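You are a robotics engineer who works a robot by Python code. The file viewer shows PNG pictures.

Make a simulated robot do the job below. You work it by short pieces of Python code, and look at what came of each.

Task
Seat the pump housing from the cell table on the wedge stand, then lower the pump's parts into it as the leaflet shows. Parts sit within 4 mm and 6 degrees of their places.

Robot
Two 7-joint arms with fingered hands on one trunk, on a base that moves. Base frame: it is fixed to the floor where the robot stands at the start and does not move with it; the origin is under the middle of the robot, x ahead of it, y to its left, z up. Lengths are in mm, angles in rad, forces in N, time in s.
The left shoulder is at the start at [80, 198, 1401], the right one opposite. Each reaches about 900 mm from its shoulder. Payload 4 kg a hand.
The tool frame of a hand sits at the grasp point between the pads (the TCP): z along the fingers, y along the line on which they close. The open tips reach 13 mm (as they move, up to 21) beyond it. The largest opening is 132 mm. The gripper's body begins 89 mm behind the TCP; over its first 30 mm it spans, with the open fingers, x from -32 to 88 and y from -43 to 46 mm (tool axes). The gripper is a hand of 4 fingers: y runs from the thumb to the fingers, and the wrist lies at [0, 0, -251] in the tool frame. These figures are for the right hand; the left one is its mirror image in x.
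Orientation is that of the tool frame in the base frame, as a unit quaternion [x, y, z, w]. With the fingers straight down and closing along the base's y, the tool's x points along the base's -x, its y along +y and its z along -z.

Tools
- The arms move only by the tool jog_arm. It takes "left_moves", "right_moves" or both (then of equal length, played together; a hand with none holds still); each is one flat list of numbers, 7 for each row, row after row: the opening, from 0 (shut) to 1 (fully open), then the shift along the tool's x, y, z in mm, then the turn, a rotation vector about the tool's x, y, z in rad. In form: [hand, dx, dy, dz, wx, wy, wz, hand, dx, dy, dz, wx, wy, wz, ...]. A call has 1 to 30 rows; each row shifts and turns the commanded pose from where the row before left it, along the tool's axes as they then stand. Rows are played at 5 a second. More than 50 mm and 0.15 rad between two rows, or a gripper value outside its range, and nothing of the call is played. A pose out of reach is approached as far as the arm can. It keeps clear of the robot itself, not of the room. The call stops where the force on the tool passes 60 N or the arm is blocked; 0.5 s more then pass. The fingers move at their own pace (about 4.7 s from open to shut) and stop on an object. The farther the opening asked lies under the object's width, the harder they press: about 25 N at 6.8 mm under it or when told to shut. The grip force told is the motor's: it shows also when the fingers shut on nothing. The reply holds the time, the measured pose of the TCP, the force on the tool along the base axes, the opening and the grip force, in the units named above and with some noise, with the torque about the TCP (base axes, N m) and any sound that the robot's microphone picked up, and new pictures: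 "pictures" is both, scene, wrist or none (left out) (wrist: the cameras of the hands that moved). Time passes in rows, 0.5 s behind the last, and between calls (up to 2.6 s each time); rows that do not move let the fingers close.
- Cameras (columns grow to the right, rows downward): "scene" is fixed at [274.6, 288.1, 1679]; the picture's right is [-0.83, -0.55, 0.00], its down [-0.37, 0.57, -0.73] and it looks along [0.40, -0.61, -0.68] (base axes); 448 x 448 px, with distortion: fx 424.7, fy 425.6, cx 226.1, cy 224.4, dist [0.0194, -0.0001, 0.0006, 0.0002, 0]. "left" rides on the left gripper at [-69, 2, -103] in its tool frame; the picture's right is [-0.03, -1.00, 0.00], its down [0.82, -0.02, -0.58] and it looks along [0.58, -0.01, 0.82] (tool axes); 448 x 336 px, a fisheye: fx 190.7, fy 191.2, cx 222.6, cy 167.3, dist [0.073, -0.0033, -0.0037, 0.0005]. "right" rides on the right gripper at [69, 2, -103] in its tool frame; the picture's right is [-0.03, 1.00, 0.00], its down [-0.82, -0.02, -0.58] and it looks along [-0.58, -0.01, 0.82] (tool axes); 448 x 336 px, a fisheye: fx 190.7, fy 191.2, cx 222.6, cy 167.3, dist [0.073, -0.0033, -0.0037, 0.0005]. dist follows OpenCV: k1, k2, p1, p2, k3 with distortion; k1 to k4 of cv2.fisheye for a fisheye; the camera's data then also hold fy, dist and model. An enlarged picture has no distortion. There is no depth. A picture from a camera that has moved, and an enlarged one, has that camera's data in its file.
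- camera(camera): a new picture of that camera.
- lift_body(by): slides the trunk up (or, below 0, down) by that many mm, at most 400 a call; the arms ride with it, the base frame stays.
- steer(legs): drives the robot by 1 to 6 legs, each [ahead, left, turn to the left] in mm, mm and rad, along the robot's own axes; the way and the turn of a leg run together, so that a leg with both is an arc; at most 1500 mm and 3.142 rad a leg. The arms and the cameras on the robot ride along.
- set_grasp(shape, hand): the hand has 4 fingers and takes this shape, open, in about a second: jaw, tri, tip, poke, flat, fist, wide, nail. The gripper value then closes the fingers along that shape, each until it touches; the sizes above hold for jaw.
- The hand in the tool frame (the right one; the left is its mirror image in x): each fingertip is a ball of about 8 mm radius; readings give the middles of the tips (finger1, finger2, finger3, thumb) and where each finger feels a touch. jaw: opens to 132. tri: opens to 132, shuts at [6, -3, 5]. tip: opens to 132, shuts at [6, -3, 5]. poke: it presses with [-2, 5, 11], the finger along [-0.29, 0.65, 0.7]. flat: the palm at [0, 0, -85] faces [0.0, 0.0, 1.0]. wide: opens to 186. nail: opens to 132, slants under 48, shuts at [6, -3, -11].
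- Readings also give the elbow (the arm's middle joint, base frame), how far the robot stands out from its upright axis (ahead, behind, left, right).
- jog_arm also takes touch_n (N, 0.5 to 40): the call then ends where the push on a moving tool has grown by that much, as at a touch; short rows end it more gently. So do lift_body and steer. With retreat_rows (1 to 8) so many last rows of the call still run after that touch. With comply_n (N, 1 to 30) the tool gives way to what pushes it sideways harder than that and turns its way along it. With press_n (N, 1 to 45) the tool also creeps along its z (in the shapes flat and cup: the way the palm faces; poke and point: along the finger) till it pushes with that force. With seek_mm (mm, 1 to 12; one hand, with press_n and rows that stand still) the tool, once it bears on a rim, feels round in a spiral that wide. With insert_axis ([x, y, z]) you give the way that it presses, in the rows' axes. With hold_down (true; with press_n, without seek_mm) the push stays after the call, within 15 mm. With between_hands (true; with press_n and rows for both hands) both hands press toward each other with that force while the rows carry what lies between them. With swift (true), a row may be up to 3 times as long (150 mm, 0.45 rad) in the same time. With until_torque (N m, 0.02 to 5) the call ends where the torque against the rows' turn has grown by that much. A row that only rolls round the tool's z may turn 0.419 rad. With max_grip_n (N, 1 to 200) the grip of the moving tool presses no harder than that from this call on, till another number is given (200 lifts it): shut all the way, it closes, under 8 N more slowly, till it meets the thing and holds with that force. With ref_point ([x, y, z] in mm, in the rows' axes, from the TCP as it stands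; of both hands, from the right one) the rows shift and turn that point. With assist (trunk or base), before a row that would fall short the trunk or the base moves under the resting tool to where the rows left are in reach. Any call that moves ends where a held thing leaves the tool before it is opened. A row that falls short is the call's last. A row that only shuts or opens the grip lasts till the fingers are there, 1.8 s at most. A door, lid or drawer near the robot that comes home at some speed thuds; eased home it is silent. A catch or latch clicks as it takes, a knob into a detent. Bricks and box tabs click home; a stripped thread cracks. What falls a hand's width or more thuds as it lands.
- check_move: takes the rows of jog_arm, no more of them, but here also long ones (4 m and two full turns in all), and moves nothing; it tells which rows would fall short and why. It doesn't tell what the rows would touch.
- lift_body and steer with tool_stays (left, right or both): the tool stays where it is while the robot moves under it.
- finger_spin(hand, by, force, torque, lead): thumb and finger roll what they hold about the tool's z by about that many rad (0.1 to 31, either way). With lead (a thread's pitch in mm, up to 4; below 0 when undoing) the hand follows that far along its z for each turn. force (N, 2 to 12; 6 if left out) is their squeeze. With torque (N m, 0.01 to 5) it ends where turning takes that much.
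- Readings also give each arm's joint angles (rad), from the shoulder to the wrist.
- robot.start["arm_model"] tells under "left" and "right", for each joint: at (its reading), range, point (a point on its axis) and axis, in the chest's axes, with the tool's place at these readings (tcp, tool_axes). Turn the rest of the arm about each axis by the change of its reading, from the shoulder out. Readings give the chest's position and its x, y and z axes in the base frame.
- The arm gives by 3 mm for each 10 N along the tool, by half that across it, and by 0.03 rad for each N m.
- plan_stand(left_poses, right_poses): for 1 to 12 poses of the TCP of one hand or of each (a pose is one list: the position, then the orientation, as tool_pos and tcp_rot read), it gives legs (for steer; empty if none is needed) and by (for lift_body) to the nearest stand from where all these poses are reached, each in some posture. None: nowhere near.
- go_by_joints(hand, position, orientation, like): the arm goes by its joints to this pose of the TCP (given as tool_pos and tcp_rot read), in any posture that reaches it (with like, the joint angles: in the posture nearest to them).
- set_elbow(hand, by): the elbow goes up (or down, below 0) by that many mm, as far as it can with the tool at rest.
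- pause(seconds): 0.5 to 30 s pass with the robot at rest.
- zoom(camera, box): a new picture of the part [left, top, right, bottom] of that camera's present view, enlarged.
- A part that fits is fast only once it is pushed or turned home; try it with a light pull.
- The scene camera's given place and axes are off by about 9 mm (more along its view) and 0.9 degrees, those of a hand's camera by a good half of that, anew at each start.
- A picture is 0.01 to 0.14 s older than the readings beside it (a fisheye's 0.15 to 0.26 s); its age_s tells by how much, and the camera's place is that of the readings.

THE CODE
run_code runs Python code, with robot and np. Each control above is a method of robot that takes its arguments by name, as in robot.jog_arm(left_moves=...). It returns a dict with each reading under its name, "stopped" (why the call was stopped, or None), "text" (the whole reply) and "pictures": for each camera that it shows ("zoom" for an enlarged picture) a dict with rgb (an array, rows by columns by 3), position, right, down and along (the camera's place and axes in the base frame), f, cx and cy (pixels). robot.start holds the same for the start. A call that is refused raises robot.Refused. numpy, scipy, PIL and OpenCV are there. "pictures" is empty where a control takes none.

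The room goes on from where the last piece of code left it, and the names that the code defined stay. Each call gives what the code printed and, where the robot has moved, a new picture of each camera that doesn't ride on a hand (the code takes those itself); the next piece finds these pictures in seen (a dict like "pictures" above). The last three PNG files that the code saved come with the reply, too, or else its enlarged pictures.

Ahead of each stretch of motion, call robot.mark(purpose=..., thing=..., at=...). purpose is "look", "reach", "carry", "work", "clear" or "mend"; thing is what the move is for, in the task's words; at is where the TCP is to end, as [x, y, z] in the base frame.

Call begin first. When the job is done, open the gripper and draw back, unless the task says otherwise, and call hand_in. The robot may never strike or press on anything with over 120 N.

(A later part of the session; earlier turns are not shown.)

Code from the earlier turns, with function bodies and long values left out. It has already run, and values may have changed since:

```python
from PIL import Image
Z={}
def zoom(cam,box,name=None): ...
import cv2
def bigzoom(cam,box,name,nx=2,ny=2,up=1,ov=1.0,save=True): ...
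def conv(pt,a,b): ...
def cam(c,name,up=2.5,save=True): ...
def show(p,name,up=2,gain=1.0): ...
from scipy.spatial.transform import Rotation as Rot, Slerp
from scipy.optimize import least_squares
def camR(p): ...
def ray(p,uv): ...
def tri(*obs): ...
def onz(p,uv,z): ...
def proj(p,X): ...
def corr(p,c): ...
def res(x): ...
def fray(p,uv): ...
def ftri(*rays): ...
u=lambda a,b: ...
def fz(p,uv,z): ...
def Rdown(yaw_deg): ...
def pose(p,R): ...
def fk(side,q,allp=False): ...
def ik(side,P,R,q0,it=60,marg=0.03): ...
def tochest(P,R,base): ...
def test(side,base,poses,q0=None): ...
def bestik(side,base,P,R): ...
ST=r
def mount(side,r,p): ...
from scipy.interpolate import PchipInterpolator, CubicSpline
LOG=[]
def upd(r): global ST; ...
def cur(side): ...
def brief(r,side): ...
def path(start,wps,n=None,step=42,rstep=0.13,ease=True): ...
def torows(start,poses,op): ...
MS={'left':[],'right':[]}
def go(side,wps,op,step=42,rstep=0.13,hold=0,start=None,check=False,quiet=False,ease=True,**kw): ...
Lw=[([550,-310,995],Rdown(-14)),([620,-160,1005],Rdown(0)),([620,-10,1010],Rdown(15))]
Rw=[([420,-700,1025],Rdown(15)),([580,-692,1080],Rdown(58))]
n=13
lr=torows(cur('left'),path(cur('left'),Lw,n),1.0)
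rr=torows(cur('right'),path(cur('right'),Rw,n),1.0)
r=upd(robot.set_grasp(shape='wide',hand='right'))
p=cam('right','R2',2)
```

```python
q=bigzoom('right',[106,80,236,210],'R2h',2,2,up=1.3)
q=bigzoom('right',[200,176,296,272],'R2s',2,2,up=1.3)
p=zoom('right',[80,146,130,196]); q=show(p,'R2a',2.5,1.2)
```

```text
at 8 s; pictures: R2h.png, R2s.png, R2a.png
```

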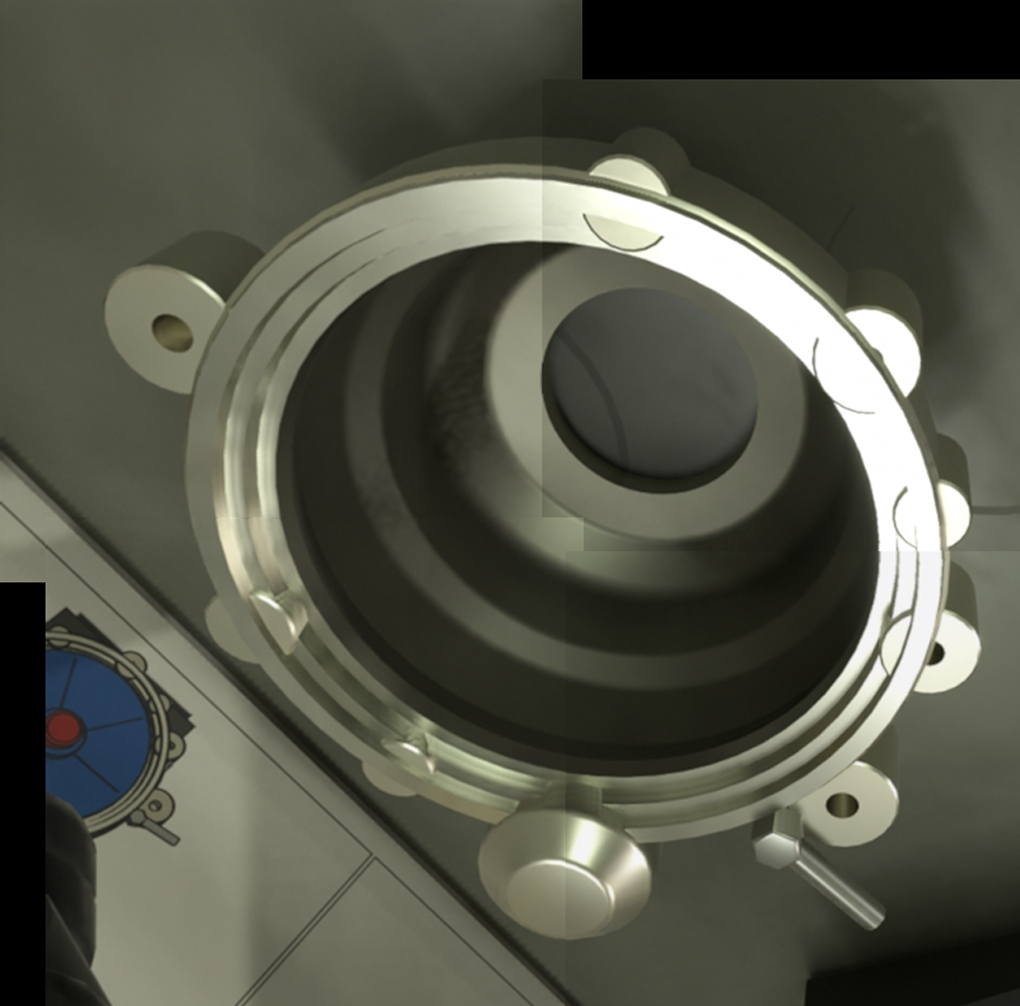

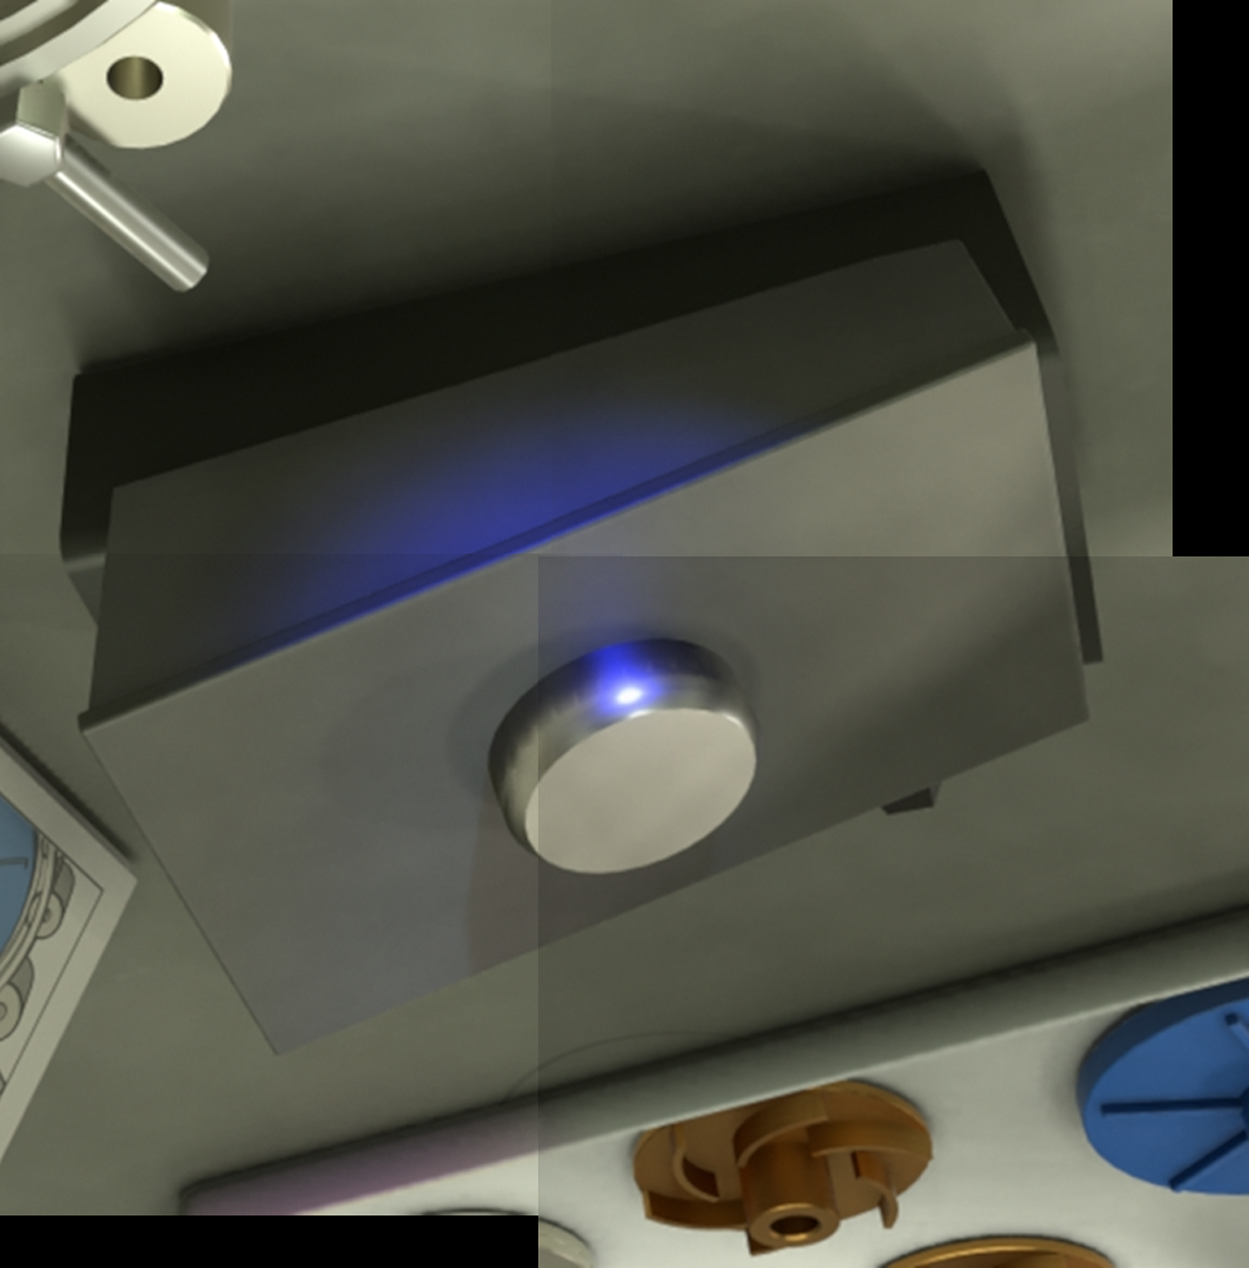

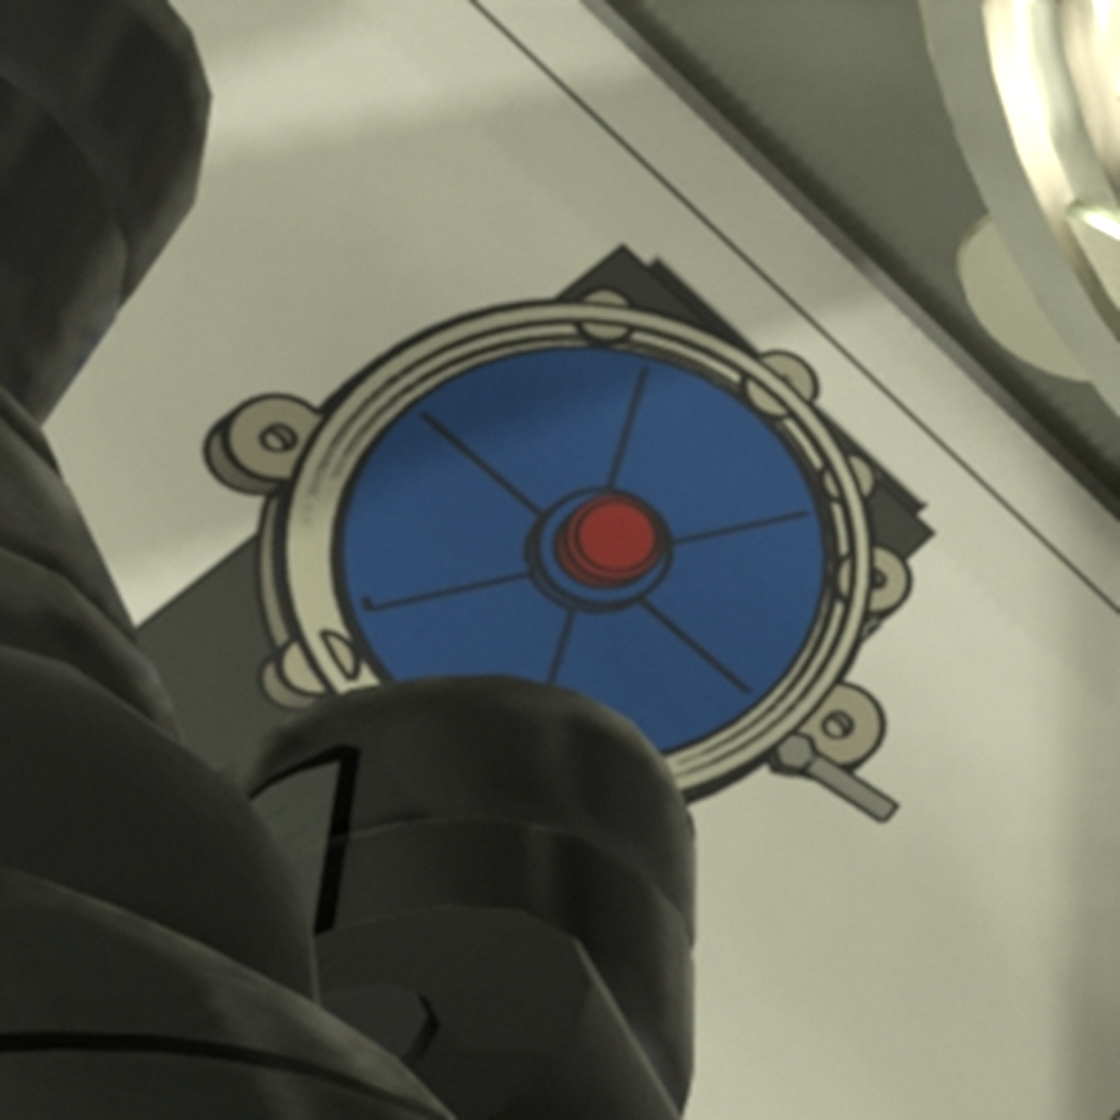

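```python
q=bigzoom('right',[222,222,322,322],'R2t',2,2,up=1.5)
p=zoom('left',[196,78,252,134]); q=show(p,'L2w',2,1.2)
p=zoom('left',[356,12,420,76]); q=show(p,'L2a',2,1.2)
p=zoom('left',[276,82,366,172]); Z['L2c']=p
p=zoom('left',[400,160,446,216]); Z['L2s']=p
```

```text
at 8 s; pictures: R2t.png, L2w.png, L2a.png
```

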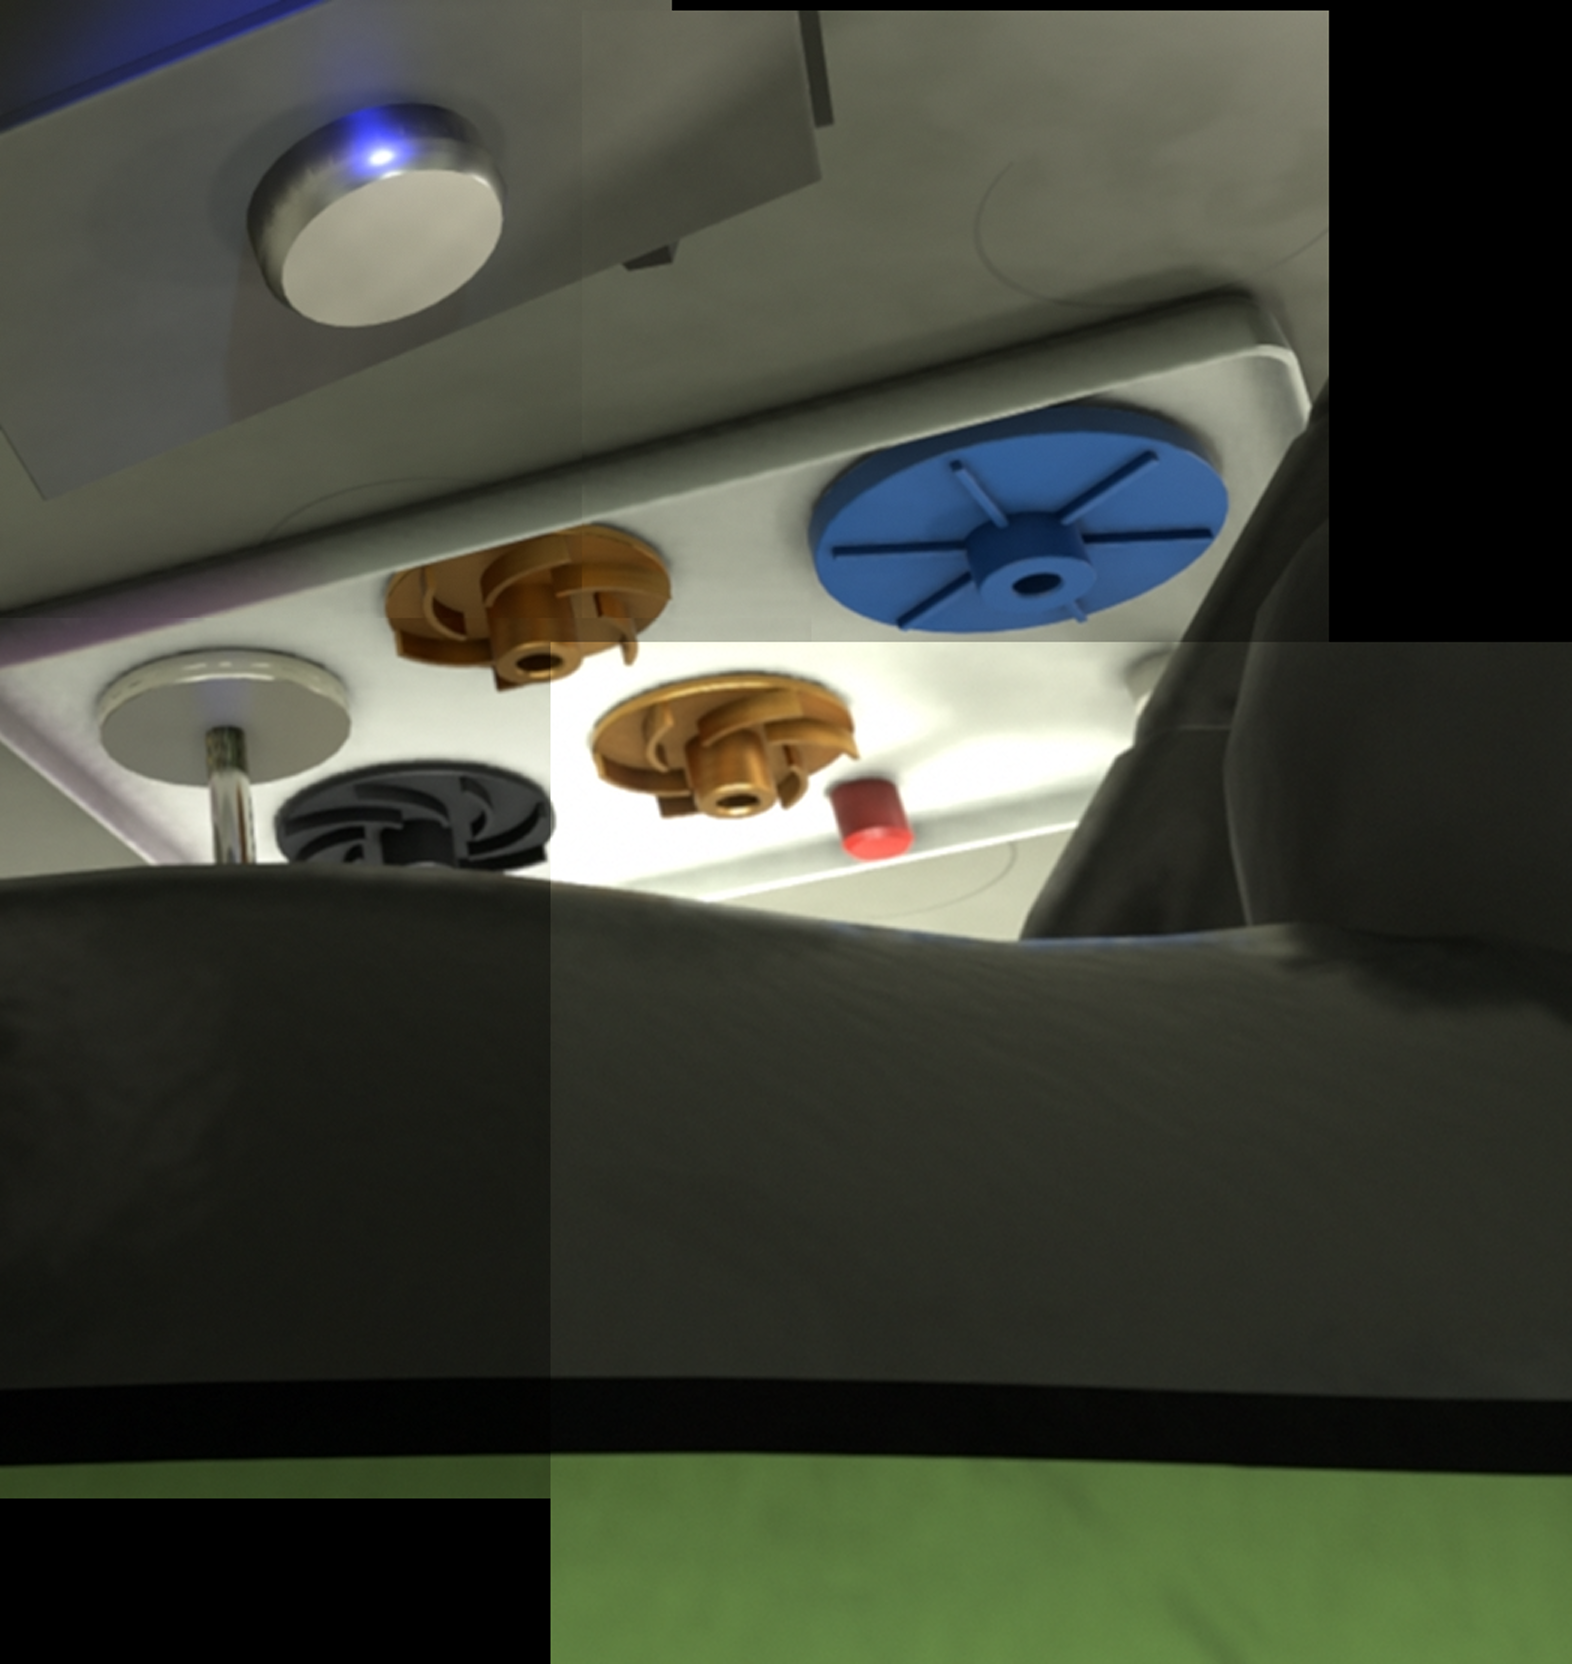

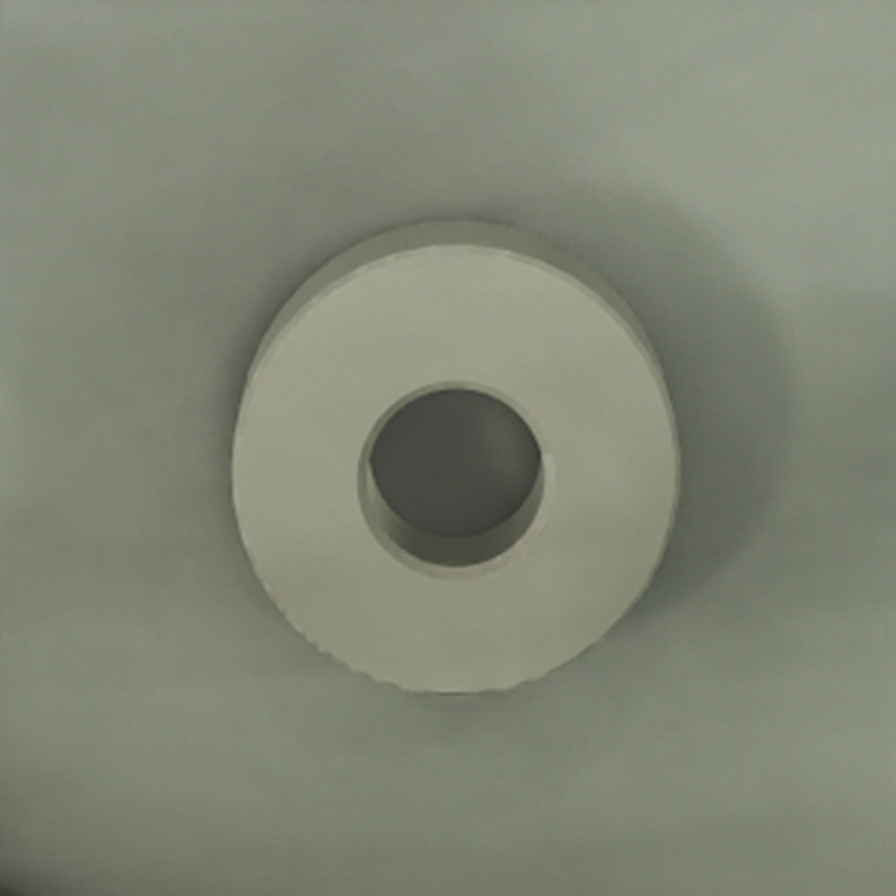

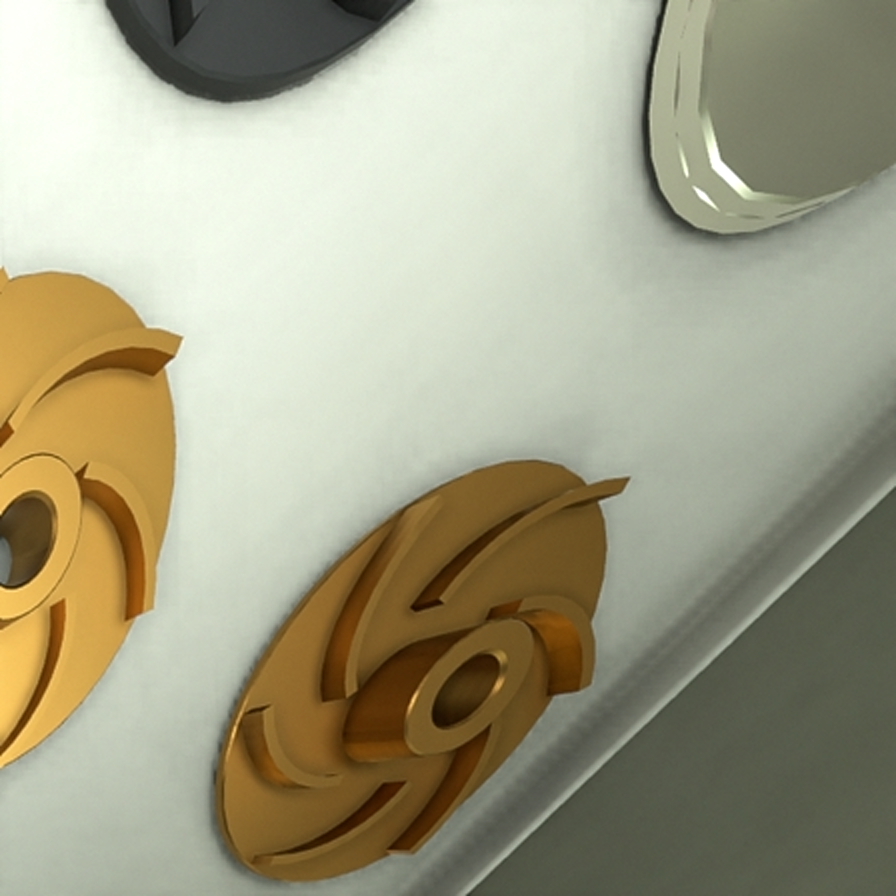

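```python
OBS={
'FL':[('stand',(709,930)),('R0s',(726,556)),('R2s',(1088,719)),('R1s',(772,99))],
'FR':[('stand',(1139,658)),('R2s',(1033,343)),('R1s',(563,115))],
'BL':[('stand',(102,313)),('R2s',(277,1054)),('R1s',(651,286))],
'BR':[('stand',(534,76)),('R2s',(82,733))],
'tBL':[('stand',(763,1103)),('R0s',(694,272))],
'tTL':[('stand',(773,953)),('R0s',(675,481))],
'tBR':[('stand',(1094,885)),('R0s',(250,216))],
'boss':[('stand',(622,429)),('R2s',(641,791))],
'lugA':[('housing',(705,203)),('R2h',(173,333))],
'lugB':[('housing',(515,642)),('R2h',(842.5,804.5)),('R2s',(135,78))],
'knob':[('housing',(266,428)),('R2h',(557,901))],
'hex':[('housing',(452,568)),('R2h',(777,851))],
'impA':[('tray',(848,486)),('R0t',(406,696)),('R2s',(795,1226)),('L2a',(468,689))],
'impB':[('tray',(568,812)),('R2t',(737,800)),('L2a',(25,540))],
'cover':[('tray',(1168,787)),('R2t',(1037,583))],
'cap':[('tray',(444,1060)),('R2t',(878,844))],
'washer':[('tray',(880,1226)),('L2w',(456,480))],
'rib1':[('tray',(1284,675)),('R2t',(957,465))],
'rib2':[('tray',(1090,667)),('R2t',(833,557))],
'rib3':[('tray',(1372,816)),('R2t',(1155,460))],
'rib4':[('tray',(1259,962)),('R2t',(1213,539))],
}
KNOWN=[]   # (image, uv, X, sigma px)
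def camof(n):
    if n[0]=='R' and n[1].isdigit(): return 'right'
    if n[0]=='L' and n[1].isdigit(): return 'left'
    return 'scene'
import re
def shot(n): return re.match(r'[LR]\d+',n).group(0) if camof(n)!='scene' else None
CAL={'scene':np.zeros(6),'right':np.zeros(6),'left':np.zeros(6)}; JIT={}; PT={}
def C(n,cal=None,jit=None):
    cal=cal or CAL; jit=JIT if jit is None else jit
    return corr({k:v for k,v in Z[n].items() if k!='rgb'},cal[camof(n)]+jit.get(shot(n),0))
def bundle(extra=None,verbose=True):
    global CAL,JIT,PT,COV
    names=list(OBS); ims=sorted({o[0] for v in OBS.values() for o in v}|{k[0] for k in KNOWN}); shots=sorted({shot(i) for i in ims}-{None})
    def un(x):
        cal={c:x[6*i:6*i+6] for i,c in enumerate(['scene','right','left'])}
        jit={s:x[18+6*i:24+6*i] for i,s in enumerate(shots)}; o=18+6*len(shots)
        return cal,jit,{n:x[o+3*i:o+3*i+3] for i,n in enumerate(names)}
    def res(x):
        cal,jit,pt=un(x); cs={i:C(i,cal,jit) for i in ims}; r=[]
        Rs={i:np.stack([c['right'],c['down'],c['along']],1) for i,c in cs.items()}
        def pj(i,X):
            c=(X-cs[i]['position'])@Rs[i]; return np.array([cs[i]['f']*c[0]/c[2]+cs[i]['cx'],cs[i]['f']*c[1]/c[2]+cs[i]['cy']])
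        for n in names:
            for i,uv in OBS[n]: r+=list((pj(i,pt[n])-uv)/2.0)
        for i,uv,X,sg in KNOWN: r+=list((pj(i,X)-uv)/sg)
        r+=list(cal['scene']/[5,5,9,.011,.011,.011])
        for c in('right','left'): r+=list(cal[c]/[3,3,4,.006,.006,.006])
        for s in shots: r+=list(jit[s]/np.array([.7,.7,.7,.0015,.0015,.0015])/(2 if s in('R0','L0') else 1))
        if extra: r+=list(extra(pt,cal))
        return np.array(r)
    x0=np.concatenate([CAL['scene'],CAL['right'],CAL['left']]+[JIT.get(s,np.zeros(6)) for s in shots]+[PT.get(n,tri(*[(C(i),uv) for i,uv in OBS[n]])[0]) for n in names])
    s=least_squares(res,x0,x_scale='jac',loss='soft_l1'); CAL,JIT,PT=un(s.x); sd=un(np.sqrt(np.diag(np.linalg.inv(s.jac.T@s.jac))))
    print('cost',s.cost)
    for c in CAL: print(c,CAL[c][:3],CAL[c][3:]*57.3,'sd',sd[0][c][:3],sd[0][c][3:]*57.3)
    if verbose:
        for c in JIT: print(c,JIT[c][:3],JIT[c][3:]*57.3)
        for n in names: print(n,PT[n],'sd',sd[2][n],[float(np.linalg.norm(proj(C(i),PT[n])-uv).round(1)) for i,uv in OBS[n]])
def ex(pt,cal):
    return [(pt['FL'][2]-pt['FR'][2])/.4,(pt['BL'][2]-pt['BR'][2])/.4,(pt['impA'][2]-pt['impB'][2])/.3,(pt['rib1'][2]-pt['rib4'][2])/.5,(pt['rib2'][2]-pt['rib4'][2])/.5,(pt['rib3'][2]-pt['rib4'][2])/.5]
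bundle(ex)
ax=(PT['BL']+PT['BR']-PT['FL']-PT['FR'])/2; print('len',np.linalg.norm(ax),'yaw',np.degrees(np.arctan2(ax[1],ax[0])),'tilt',np.degrees(np.arcsin(ax[2]/np.linalg.norm(ax))),'w',np.linalg.norm(PT['FL']-PT['FR']),np.linalg.norm(PT['BL']-PT['BR']))
```

```text
cost 12.018577201209066
scene [ 2.02  2.04 -9.71] [-1.01  0.98  0.65] sd [4.39 4.45 5.11] [0.24 0.24 0.23]
right [-3.01  0.23 -0.16] [-0.01  0.32  0.43] sd [2.24 2.15 2.61] [0.18 0.19 0.2 ]
left [-2.06  0.58  1.2 ] [-0.02 -0.19  0.1 ] sd [2.66 2.35 2.82] [0.33 0.33 0.3 ]
L2 [-0.09  0.03  0.04] [-0.   -0.01  0.01]
R0 [-0.56 -0.14  0.5 ] [ 0.03 -0.05  0.04]
R1 [ 0.1   0.2  -0.32] [-0.01  0.05  0.01]
R2 [-0.09 -0.14  0.17] [ 0.   -0.01 -0.  ]
FL [ 610.4  -375.47  949.65] sd [1.57 1.46 2.83] [0.6, 0.5, 1.0, 1.9]
FR [ 580.75 -473.75  949.6 ] sd [1.7  1.36 2.82] [0.4, 0.4, 5.0]
BL [ 759.77 -419.95  985.8 ] sd [1.78 1.66 2.9 ] [2.7, 1.3, 1.4]
BR [ 730.61 -518.57  985.98] sd [1.85 1.54 2.9 ] [0.5, 0.4]
tBL [ 602.54 -384.48  904.53] sd [1.71 1.6  2.94] [1.2, 1.2]
tTL [ 602.71 -384.36  940.85] sd [1.68 1.54 2.88] [0.1, 0.1]
tBR [ 579.66 -463.39  904.17] sd [1.83 1.8  2.98] [0.5, 0.4]
boss [ 669.98 -446.84  980.22] sd [1.68 1.46 2.84] [0.3, 0.2]
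lugA [ 677.49 -759.14  986.62] sd [2.45 1.76 3.3 ] [0.7, 0.6]
lugB [ 646.34 -620.86  986.84] sd [1.98 1.47 2.92] [0.3, 0.7, 0.2]
knob [ 703.74 -639.88  997.31] sd [2.1  1.58 2.99] [0.5, 0.6]
hex [ 660.16 -623.61  994.73] sd [2.01 1.51 2.93] [0.3, 0.3]
impA [ 765.48 -165.18  922.85] sd [1.89 2.11 3.08] [1.2, 0.1, 1.2, 0.4]
impB [756.23 -48.47 922.71] sd [2.03 2.44 3.12] [0.8, 2.5, 0.2]
cover [ 637.11 -132.01  923.43] sd [1.75 2.08 3.06] [0.5, 0.5]
cap [735.21  17.31 918.69] sd [2.21 2.69 3.31] [0.4, 0.5]
washer [626.19  -6.04 912.04] sd [2.02 2.6  3.13] [0.2, 0.1]
rib1 [ 637.56 -181.61  913.69] sd [1.69 1.95 3.05] [0.7, 1.6]
rib2 [ 680.67 -156.75  914.25] sd [1.77 2.06 3.06] [0.6, 0.8]
rib3 [ 594.33 -156.97  914.25] sd [1.7  1.99 3.04] [0.4, 0.5]
rib4 [ 593.47 -107.57  914.19] sd [1.77 2.14 3.06] [0.4, 1.0]
len 160.2863941404537 yaw -16.617185537540426 tilt 13.075957544216076 w 102.65967189547045 102.84609382452294
at 8 s; pictures: none, as the robot has not moved
```

```python
src=np.float32([(424,414),(370,607),(751,691),(807,513),(645,368)]); an=np.radians([0,60,180,240,300]); dst=np.float32(np.c_[np.cos(an),np.sin(an)]*50)
Hm,_=cv2.findHomography(src,dst); w=lambda *p: cv2.perspectiveTransform(np.float32([p]),Hm)[0]
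A_,B_,e1,e2=w((277,437),(838,724),(623,244),(935,532)); print(w(*src),A_,B_,np.degrees(np.arctan2(*(A_-B_)[::-1])),np.degrees(np.arctan2(*(e1-e2)[::-1])))
d=PT['lugA']-PT['lugB']; print('now',np.degrees(np.arctan2(d[1],d[0])))
def ortho(n,c,R=None,half=100,sc=5,name=None,circles=(),gain=1.0,grid=10):
    # view of the plane through c with axes R; picture up = +x, left = +y
    R=np.eye(3) if R is None else R; N=int(2*half*sc)+1
    v,u=np.mgrid[0:N,0:N]; X=np.array(c)+((half-v/sc)[...,None])*R[:,0]+((half-u/sc)[...,None])*R[:,1]
    m=proj(C(n),X).astype(np.float32); im=cv2.remap(np.asarray(Z[n]['rgb']).astype(np.uint8),m[...,0],m[...,1],cv2.INTER_CUBIC)
    im=np.clip(im*gain,0,255).astype(np.uint8); k=int(half*sc)
    for r_ in circles:
        for a in np.radians(np.arange(0,360,4)): cv2.circle(im,(int(round(k+r_*sc*np.cos(a))),int(round(k+r_*sc*np.sin(a)))),1,(255,0,0),-1)
    cv2.drawMarker(im,(k,k),(255,0,0),cv2.MARKER_CROSS,14,1)
    if name: Image.fromarray(im).save(name+'.png')
    return im
def circfit(P):
    P=np.array(P); A=np.c_[2*P[:,:2],np.ones(len(P))]; s=np.linalg.lstsq(A,(P[:,:2]**2).sum(1),rcond=None)[0]; r=np.sqrt(s[2]+s[0]**2+s[1]**2)
    return s[:2],r,np.std(np.linalg.norm(P[:,:2]-s[:2],axis=1))
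print(circfit([onz(C('R2h'),uv,988.3) for uv in [(186,470),(228,308),(360,205),(520,178),(750,240),(948,600),(690,840),(860,762),(310,712),(450,802)]]))
print(circfit([onz(C('housing'),uv,988.3) for uv in [(290,400),(450,235),(620,208),(850,245),(1058,450),(700,638),(900,605),(500,607)]]))
im=ortho('R2h',[658,-691,988],half=110,name='o1',circles=(65,55))
```

```text
[[ 49.74  -0.31]
 [ 25.04  43.53]
 [-49.82  -0.14]
 [-25.39 -43.24]
 [ 25.43 -43.14]] [66.62 25.88] [-70.89  -8.13] 13.893492 -0.026275655
now -77.30477273738228
(array([ 651.36, -692.46]), np.float64(65.27526589043322), np.float64(0.5671044290103426))
(array([ 652.86, -692.73]), np.float64(65.135895338104), np.float64(0.6414503376247577))
at 8 s; pictures: o1.png
```

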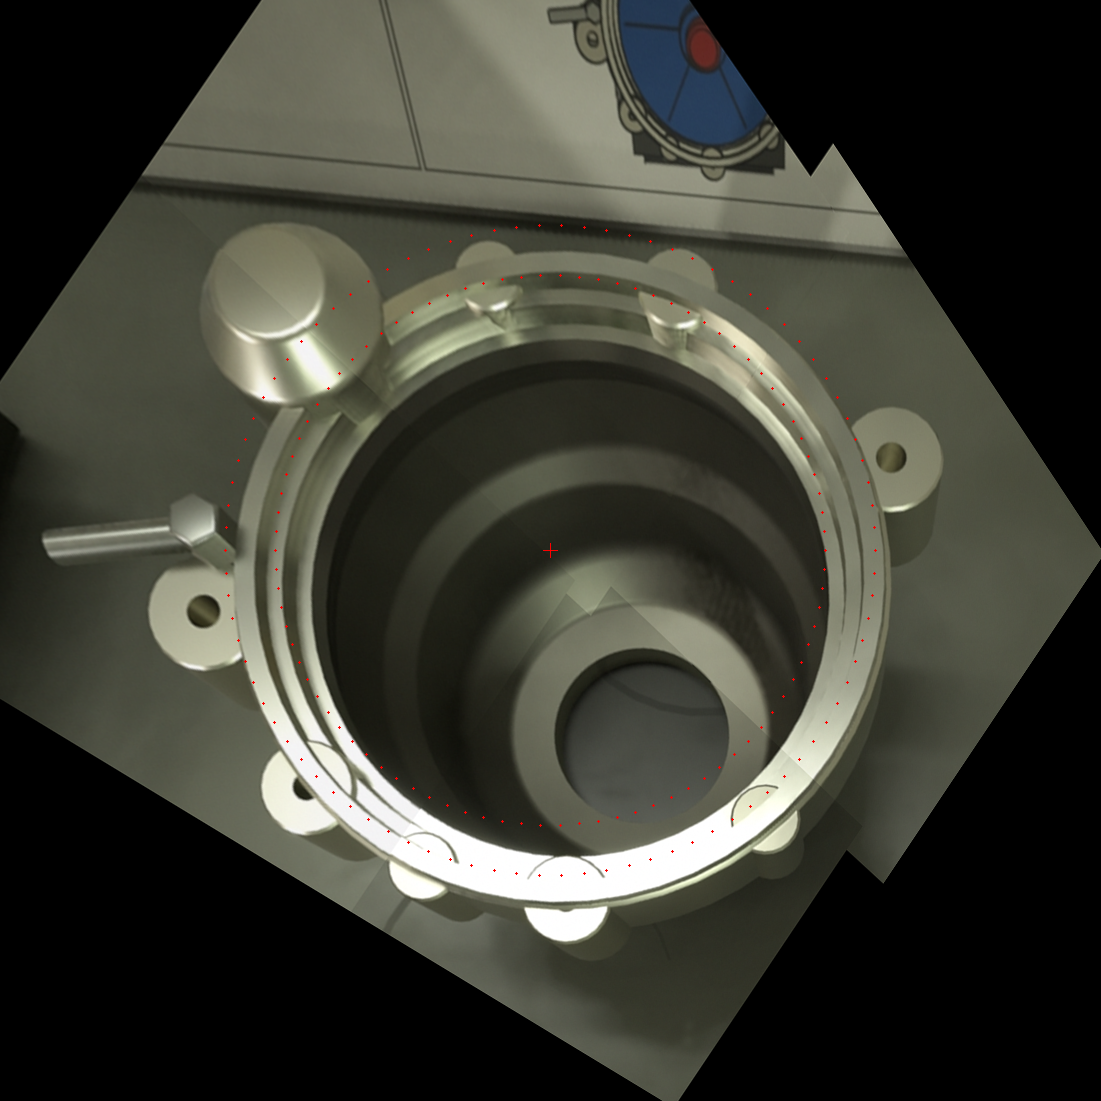

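```python
robot.mark(purpose='reach',thing='pump housing',at=[652.5,-693,980])
r=go('right',[([638,-693,1060],Rdown(65)),([652.5,-693,1020],Rdown(66))],0.88,step=28)
p=cam('right','R3',2)
q=bigzoom('right',[130,50,316,236],'R3h',2,2,up=1.3)
q=bigzoom('scene',[250,106,340,196],'S3h',2,2,up=1.3)
```

```text
t 9.4 stopped None
   right_tool_pos [652.8, -693.5, 1020.8]
   right_tcp_rot [-0.545, 0.838, -0.001, 0.0]
   right_contact_force [0.9, -0.3, -0.4]
   right_wrist_torque [0.02, 0.0, 0.01]
   right_gripper_width 161.5
   right_grip_force 0.1
   right_shape wide
   right_fingertips [[18.5, 89.9, -3.9], [-17.8, 88.9, -4.5], [-18.2, -89.1, -4.5], [17.9, -90.0, -5.2]]
   right_joint angles [-0.073, 0.571, 0.634, 0.604, 2.321, 2.269, -0.764]
   right_elbow [364.3, -580.3, 1237.9]
   right joints allow a turn about the tool's z of [3.84, -2.269]
   trunk travel left (down, up) [-814.0, 26.0]
   chest position [134.9, -279.2, 1405.3]
at 9 s; pictures: scene, R3.png, R3h.png, S3h.png
```

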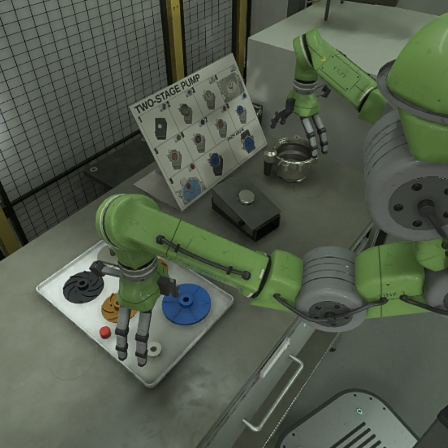

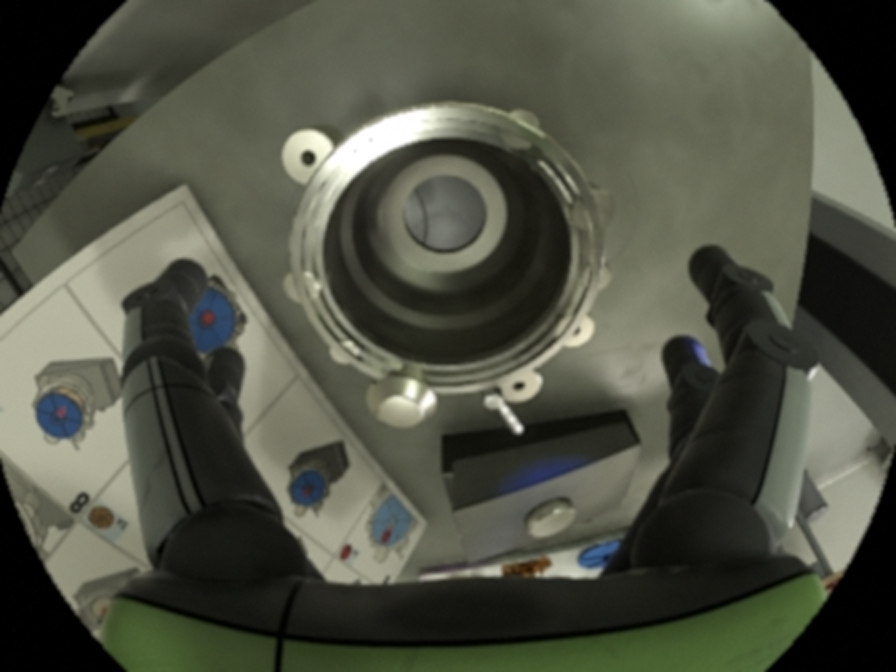

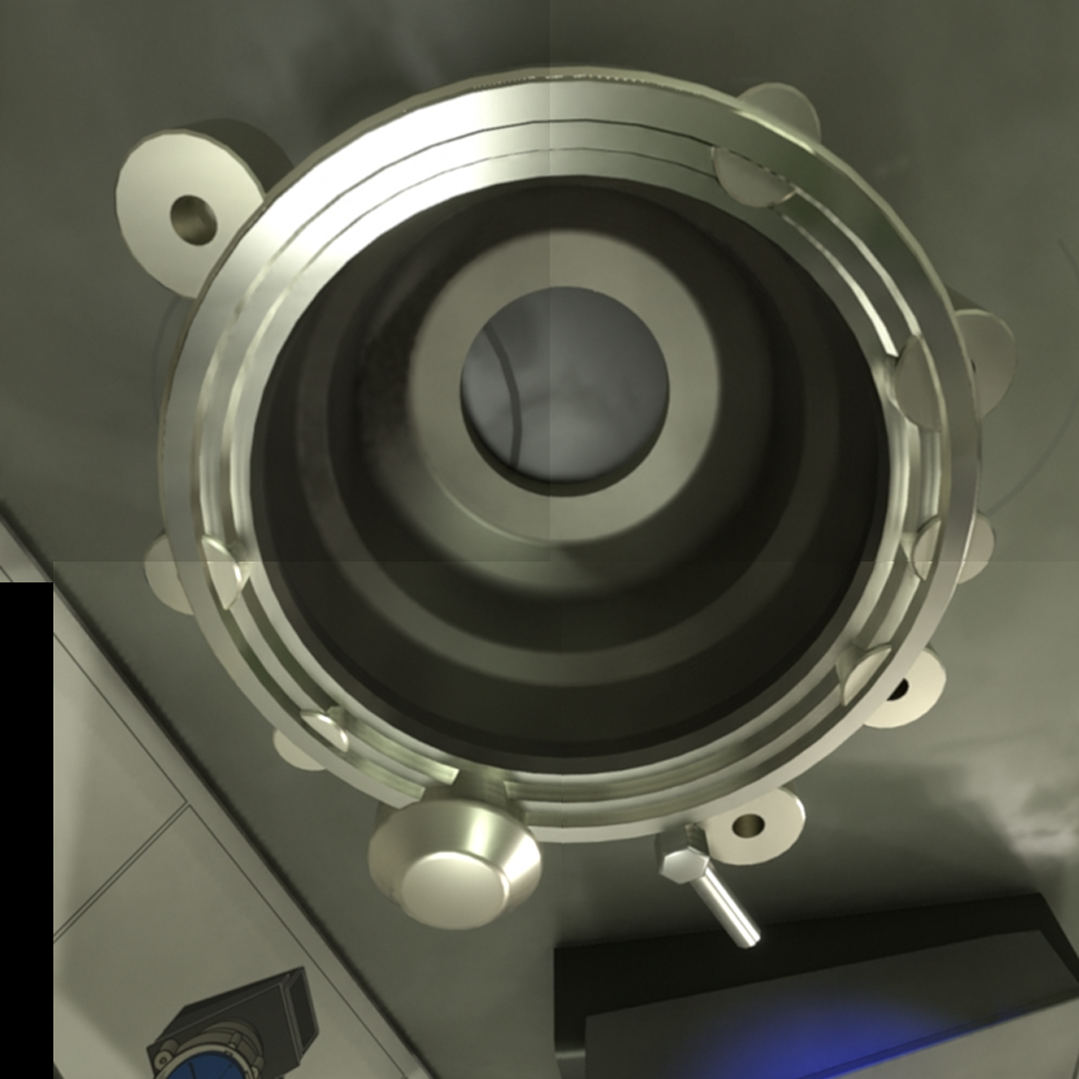

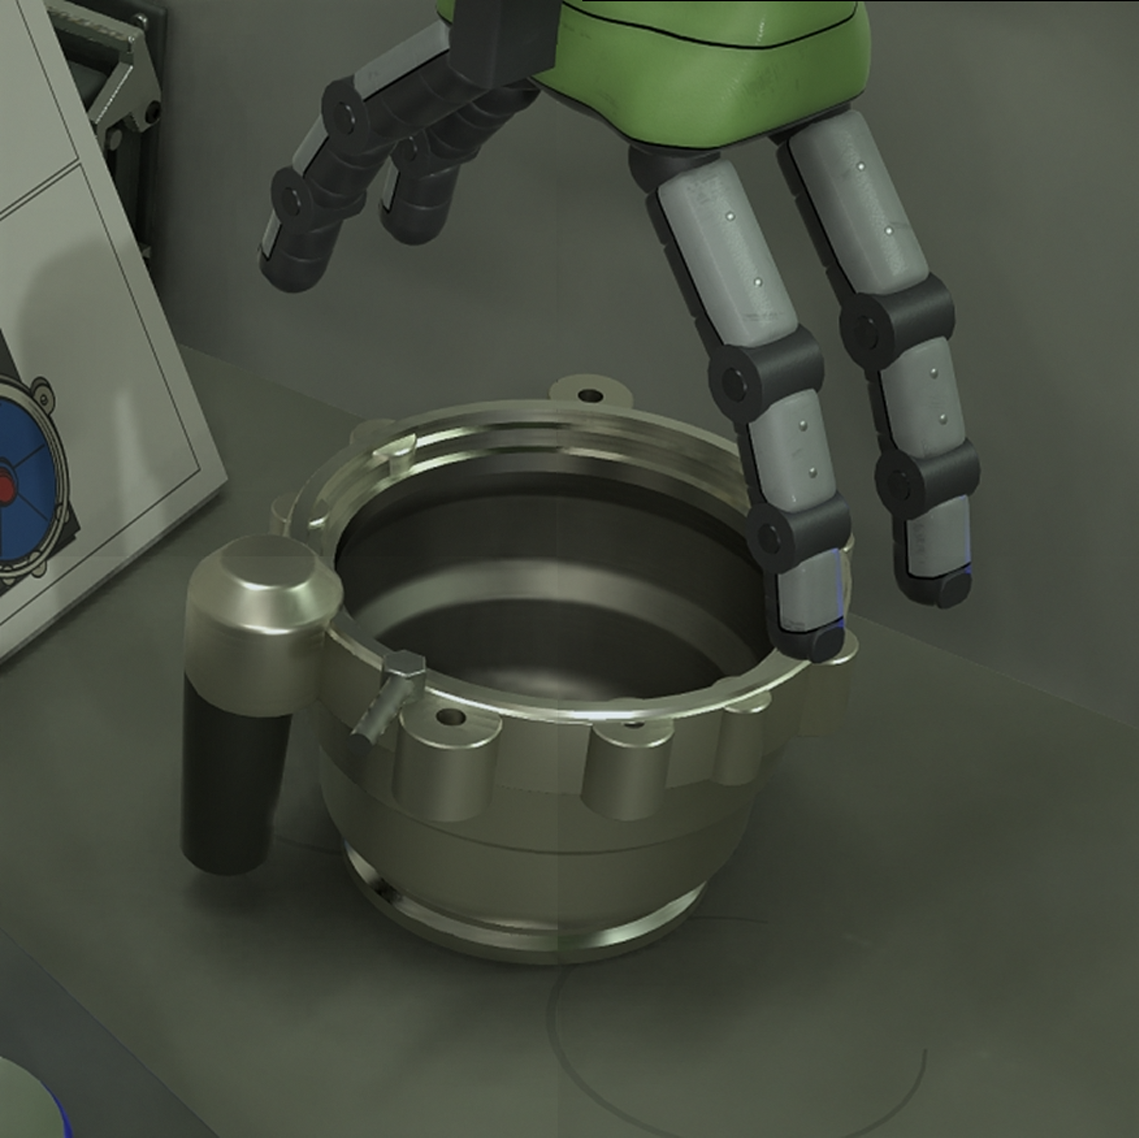

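```python
def fproj(p,X):
    c=(np.asarray(X,float)-p['position'])@camR(p)
    if p.get('model')=='fisheye':
        t=np.arctan2(np.hypot(c[0],c[1]),c[2]); k=p['dist']; td=t*(1+k[0]*t**2+k[1]*t**4+k[2]*t**6+k[3]*t**8); h=np.hypot(c[0],c[1])
        return np.array([p['f']*td*c[0]/h+p['cx'],p['fy']*td*c[1]/h+p['cy']])
    return np.array([p['f']*c[0]/c[2]+p['cx'],p['f']*c[1]/c[2]+p['cy']])
def zat(camn,X,halfmm,name,up=2,gain=1.0,save=True):
    p=robot.camera(camera=camn)['pictures'][camn]; uv=fproj(p,X); h=max(8,p['f']*halfmm/np.linalg.norm(np.array(X)-p['position']))
    Hh,Ww=p['rgb'].shape[:2]
    z=zoom(camn,[float(max(0,uv[0]-h)),float(max(0,uv[1]-h)),float(min(Ww,uv[0]+h)),float(min(Hh,uv[1]+h))])
    q=show(z,name,up,gain)
    if not save: import os; os.remove(name+'.png')
    return q
def tipsW(side,r=None):
    r=r or ST; return np.array(r[side+'_tool_pos'])+Rot.from_quat(r[side+'_tcp_rot']).apply(r[side+'_fingertips'])
def sphere_outline(c,X,rad):
    d=X-c['position']; L=np.linalg.norm(d); d/=L; a=np.cross(d,[0,0.3,1]); a/=np.linalg.norm(a); b=np.cross(d,a); t=np.radians(np.arange(0,360,10))[:,None]
    return proj(c,X+rad/np.sqrt(1-(rad/L)**2)*(np.cos(t)*a+np.sin(t)*b))
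def tipsheet(side,tag):
    ims=[]
    for i,X in enumerate(tipsW(side)):
        q=zat(side,X,16,f'{tag}f{i}',1,2.0,False); im=q['rgb'].copy()
        for uv in sphere_outline(C(f'{tag}f{i}'),X,8): cv2.circle(im,tuple(int(round(x)) for x in uv),1,(255,0,0),-1)
        uv=proj(C(f'{tag}f{i}'),X); cv2.drawMarker(im,tuple(int(round(x)) for x in uv),(255,0,0)); print(tag,i,uv,q['f']); ims.append(im)
    Image.fromarray(np.vstack([np.hstack(ims[:2]),np.hstack(ims[2:])])).save(tag+'tips.png')
ST3=ST
q=zat('right',PT['boss'],95,'R3s',2.5,1.3)
tipsheet('right','R3'); tipsheet('left','L3')
```

```text
R3 0 [221.49 226.91] 1246.1
R3 1 [230.38 204.86] 1574.9
R3 2 [265.92 219.85] 1610.6
R3 3 [267.62 238.75] 1284.4
L3 0 [264.42 227.49] 1384.6
L3 1 [261.03 214.39] 1671.2
L3 2 [252.3  210.49] 1671.2
L3 3 [246.61 222.94] 1414.9
at 9 s; pictures: R3s.png, R3tips.png, L3tips.png
```

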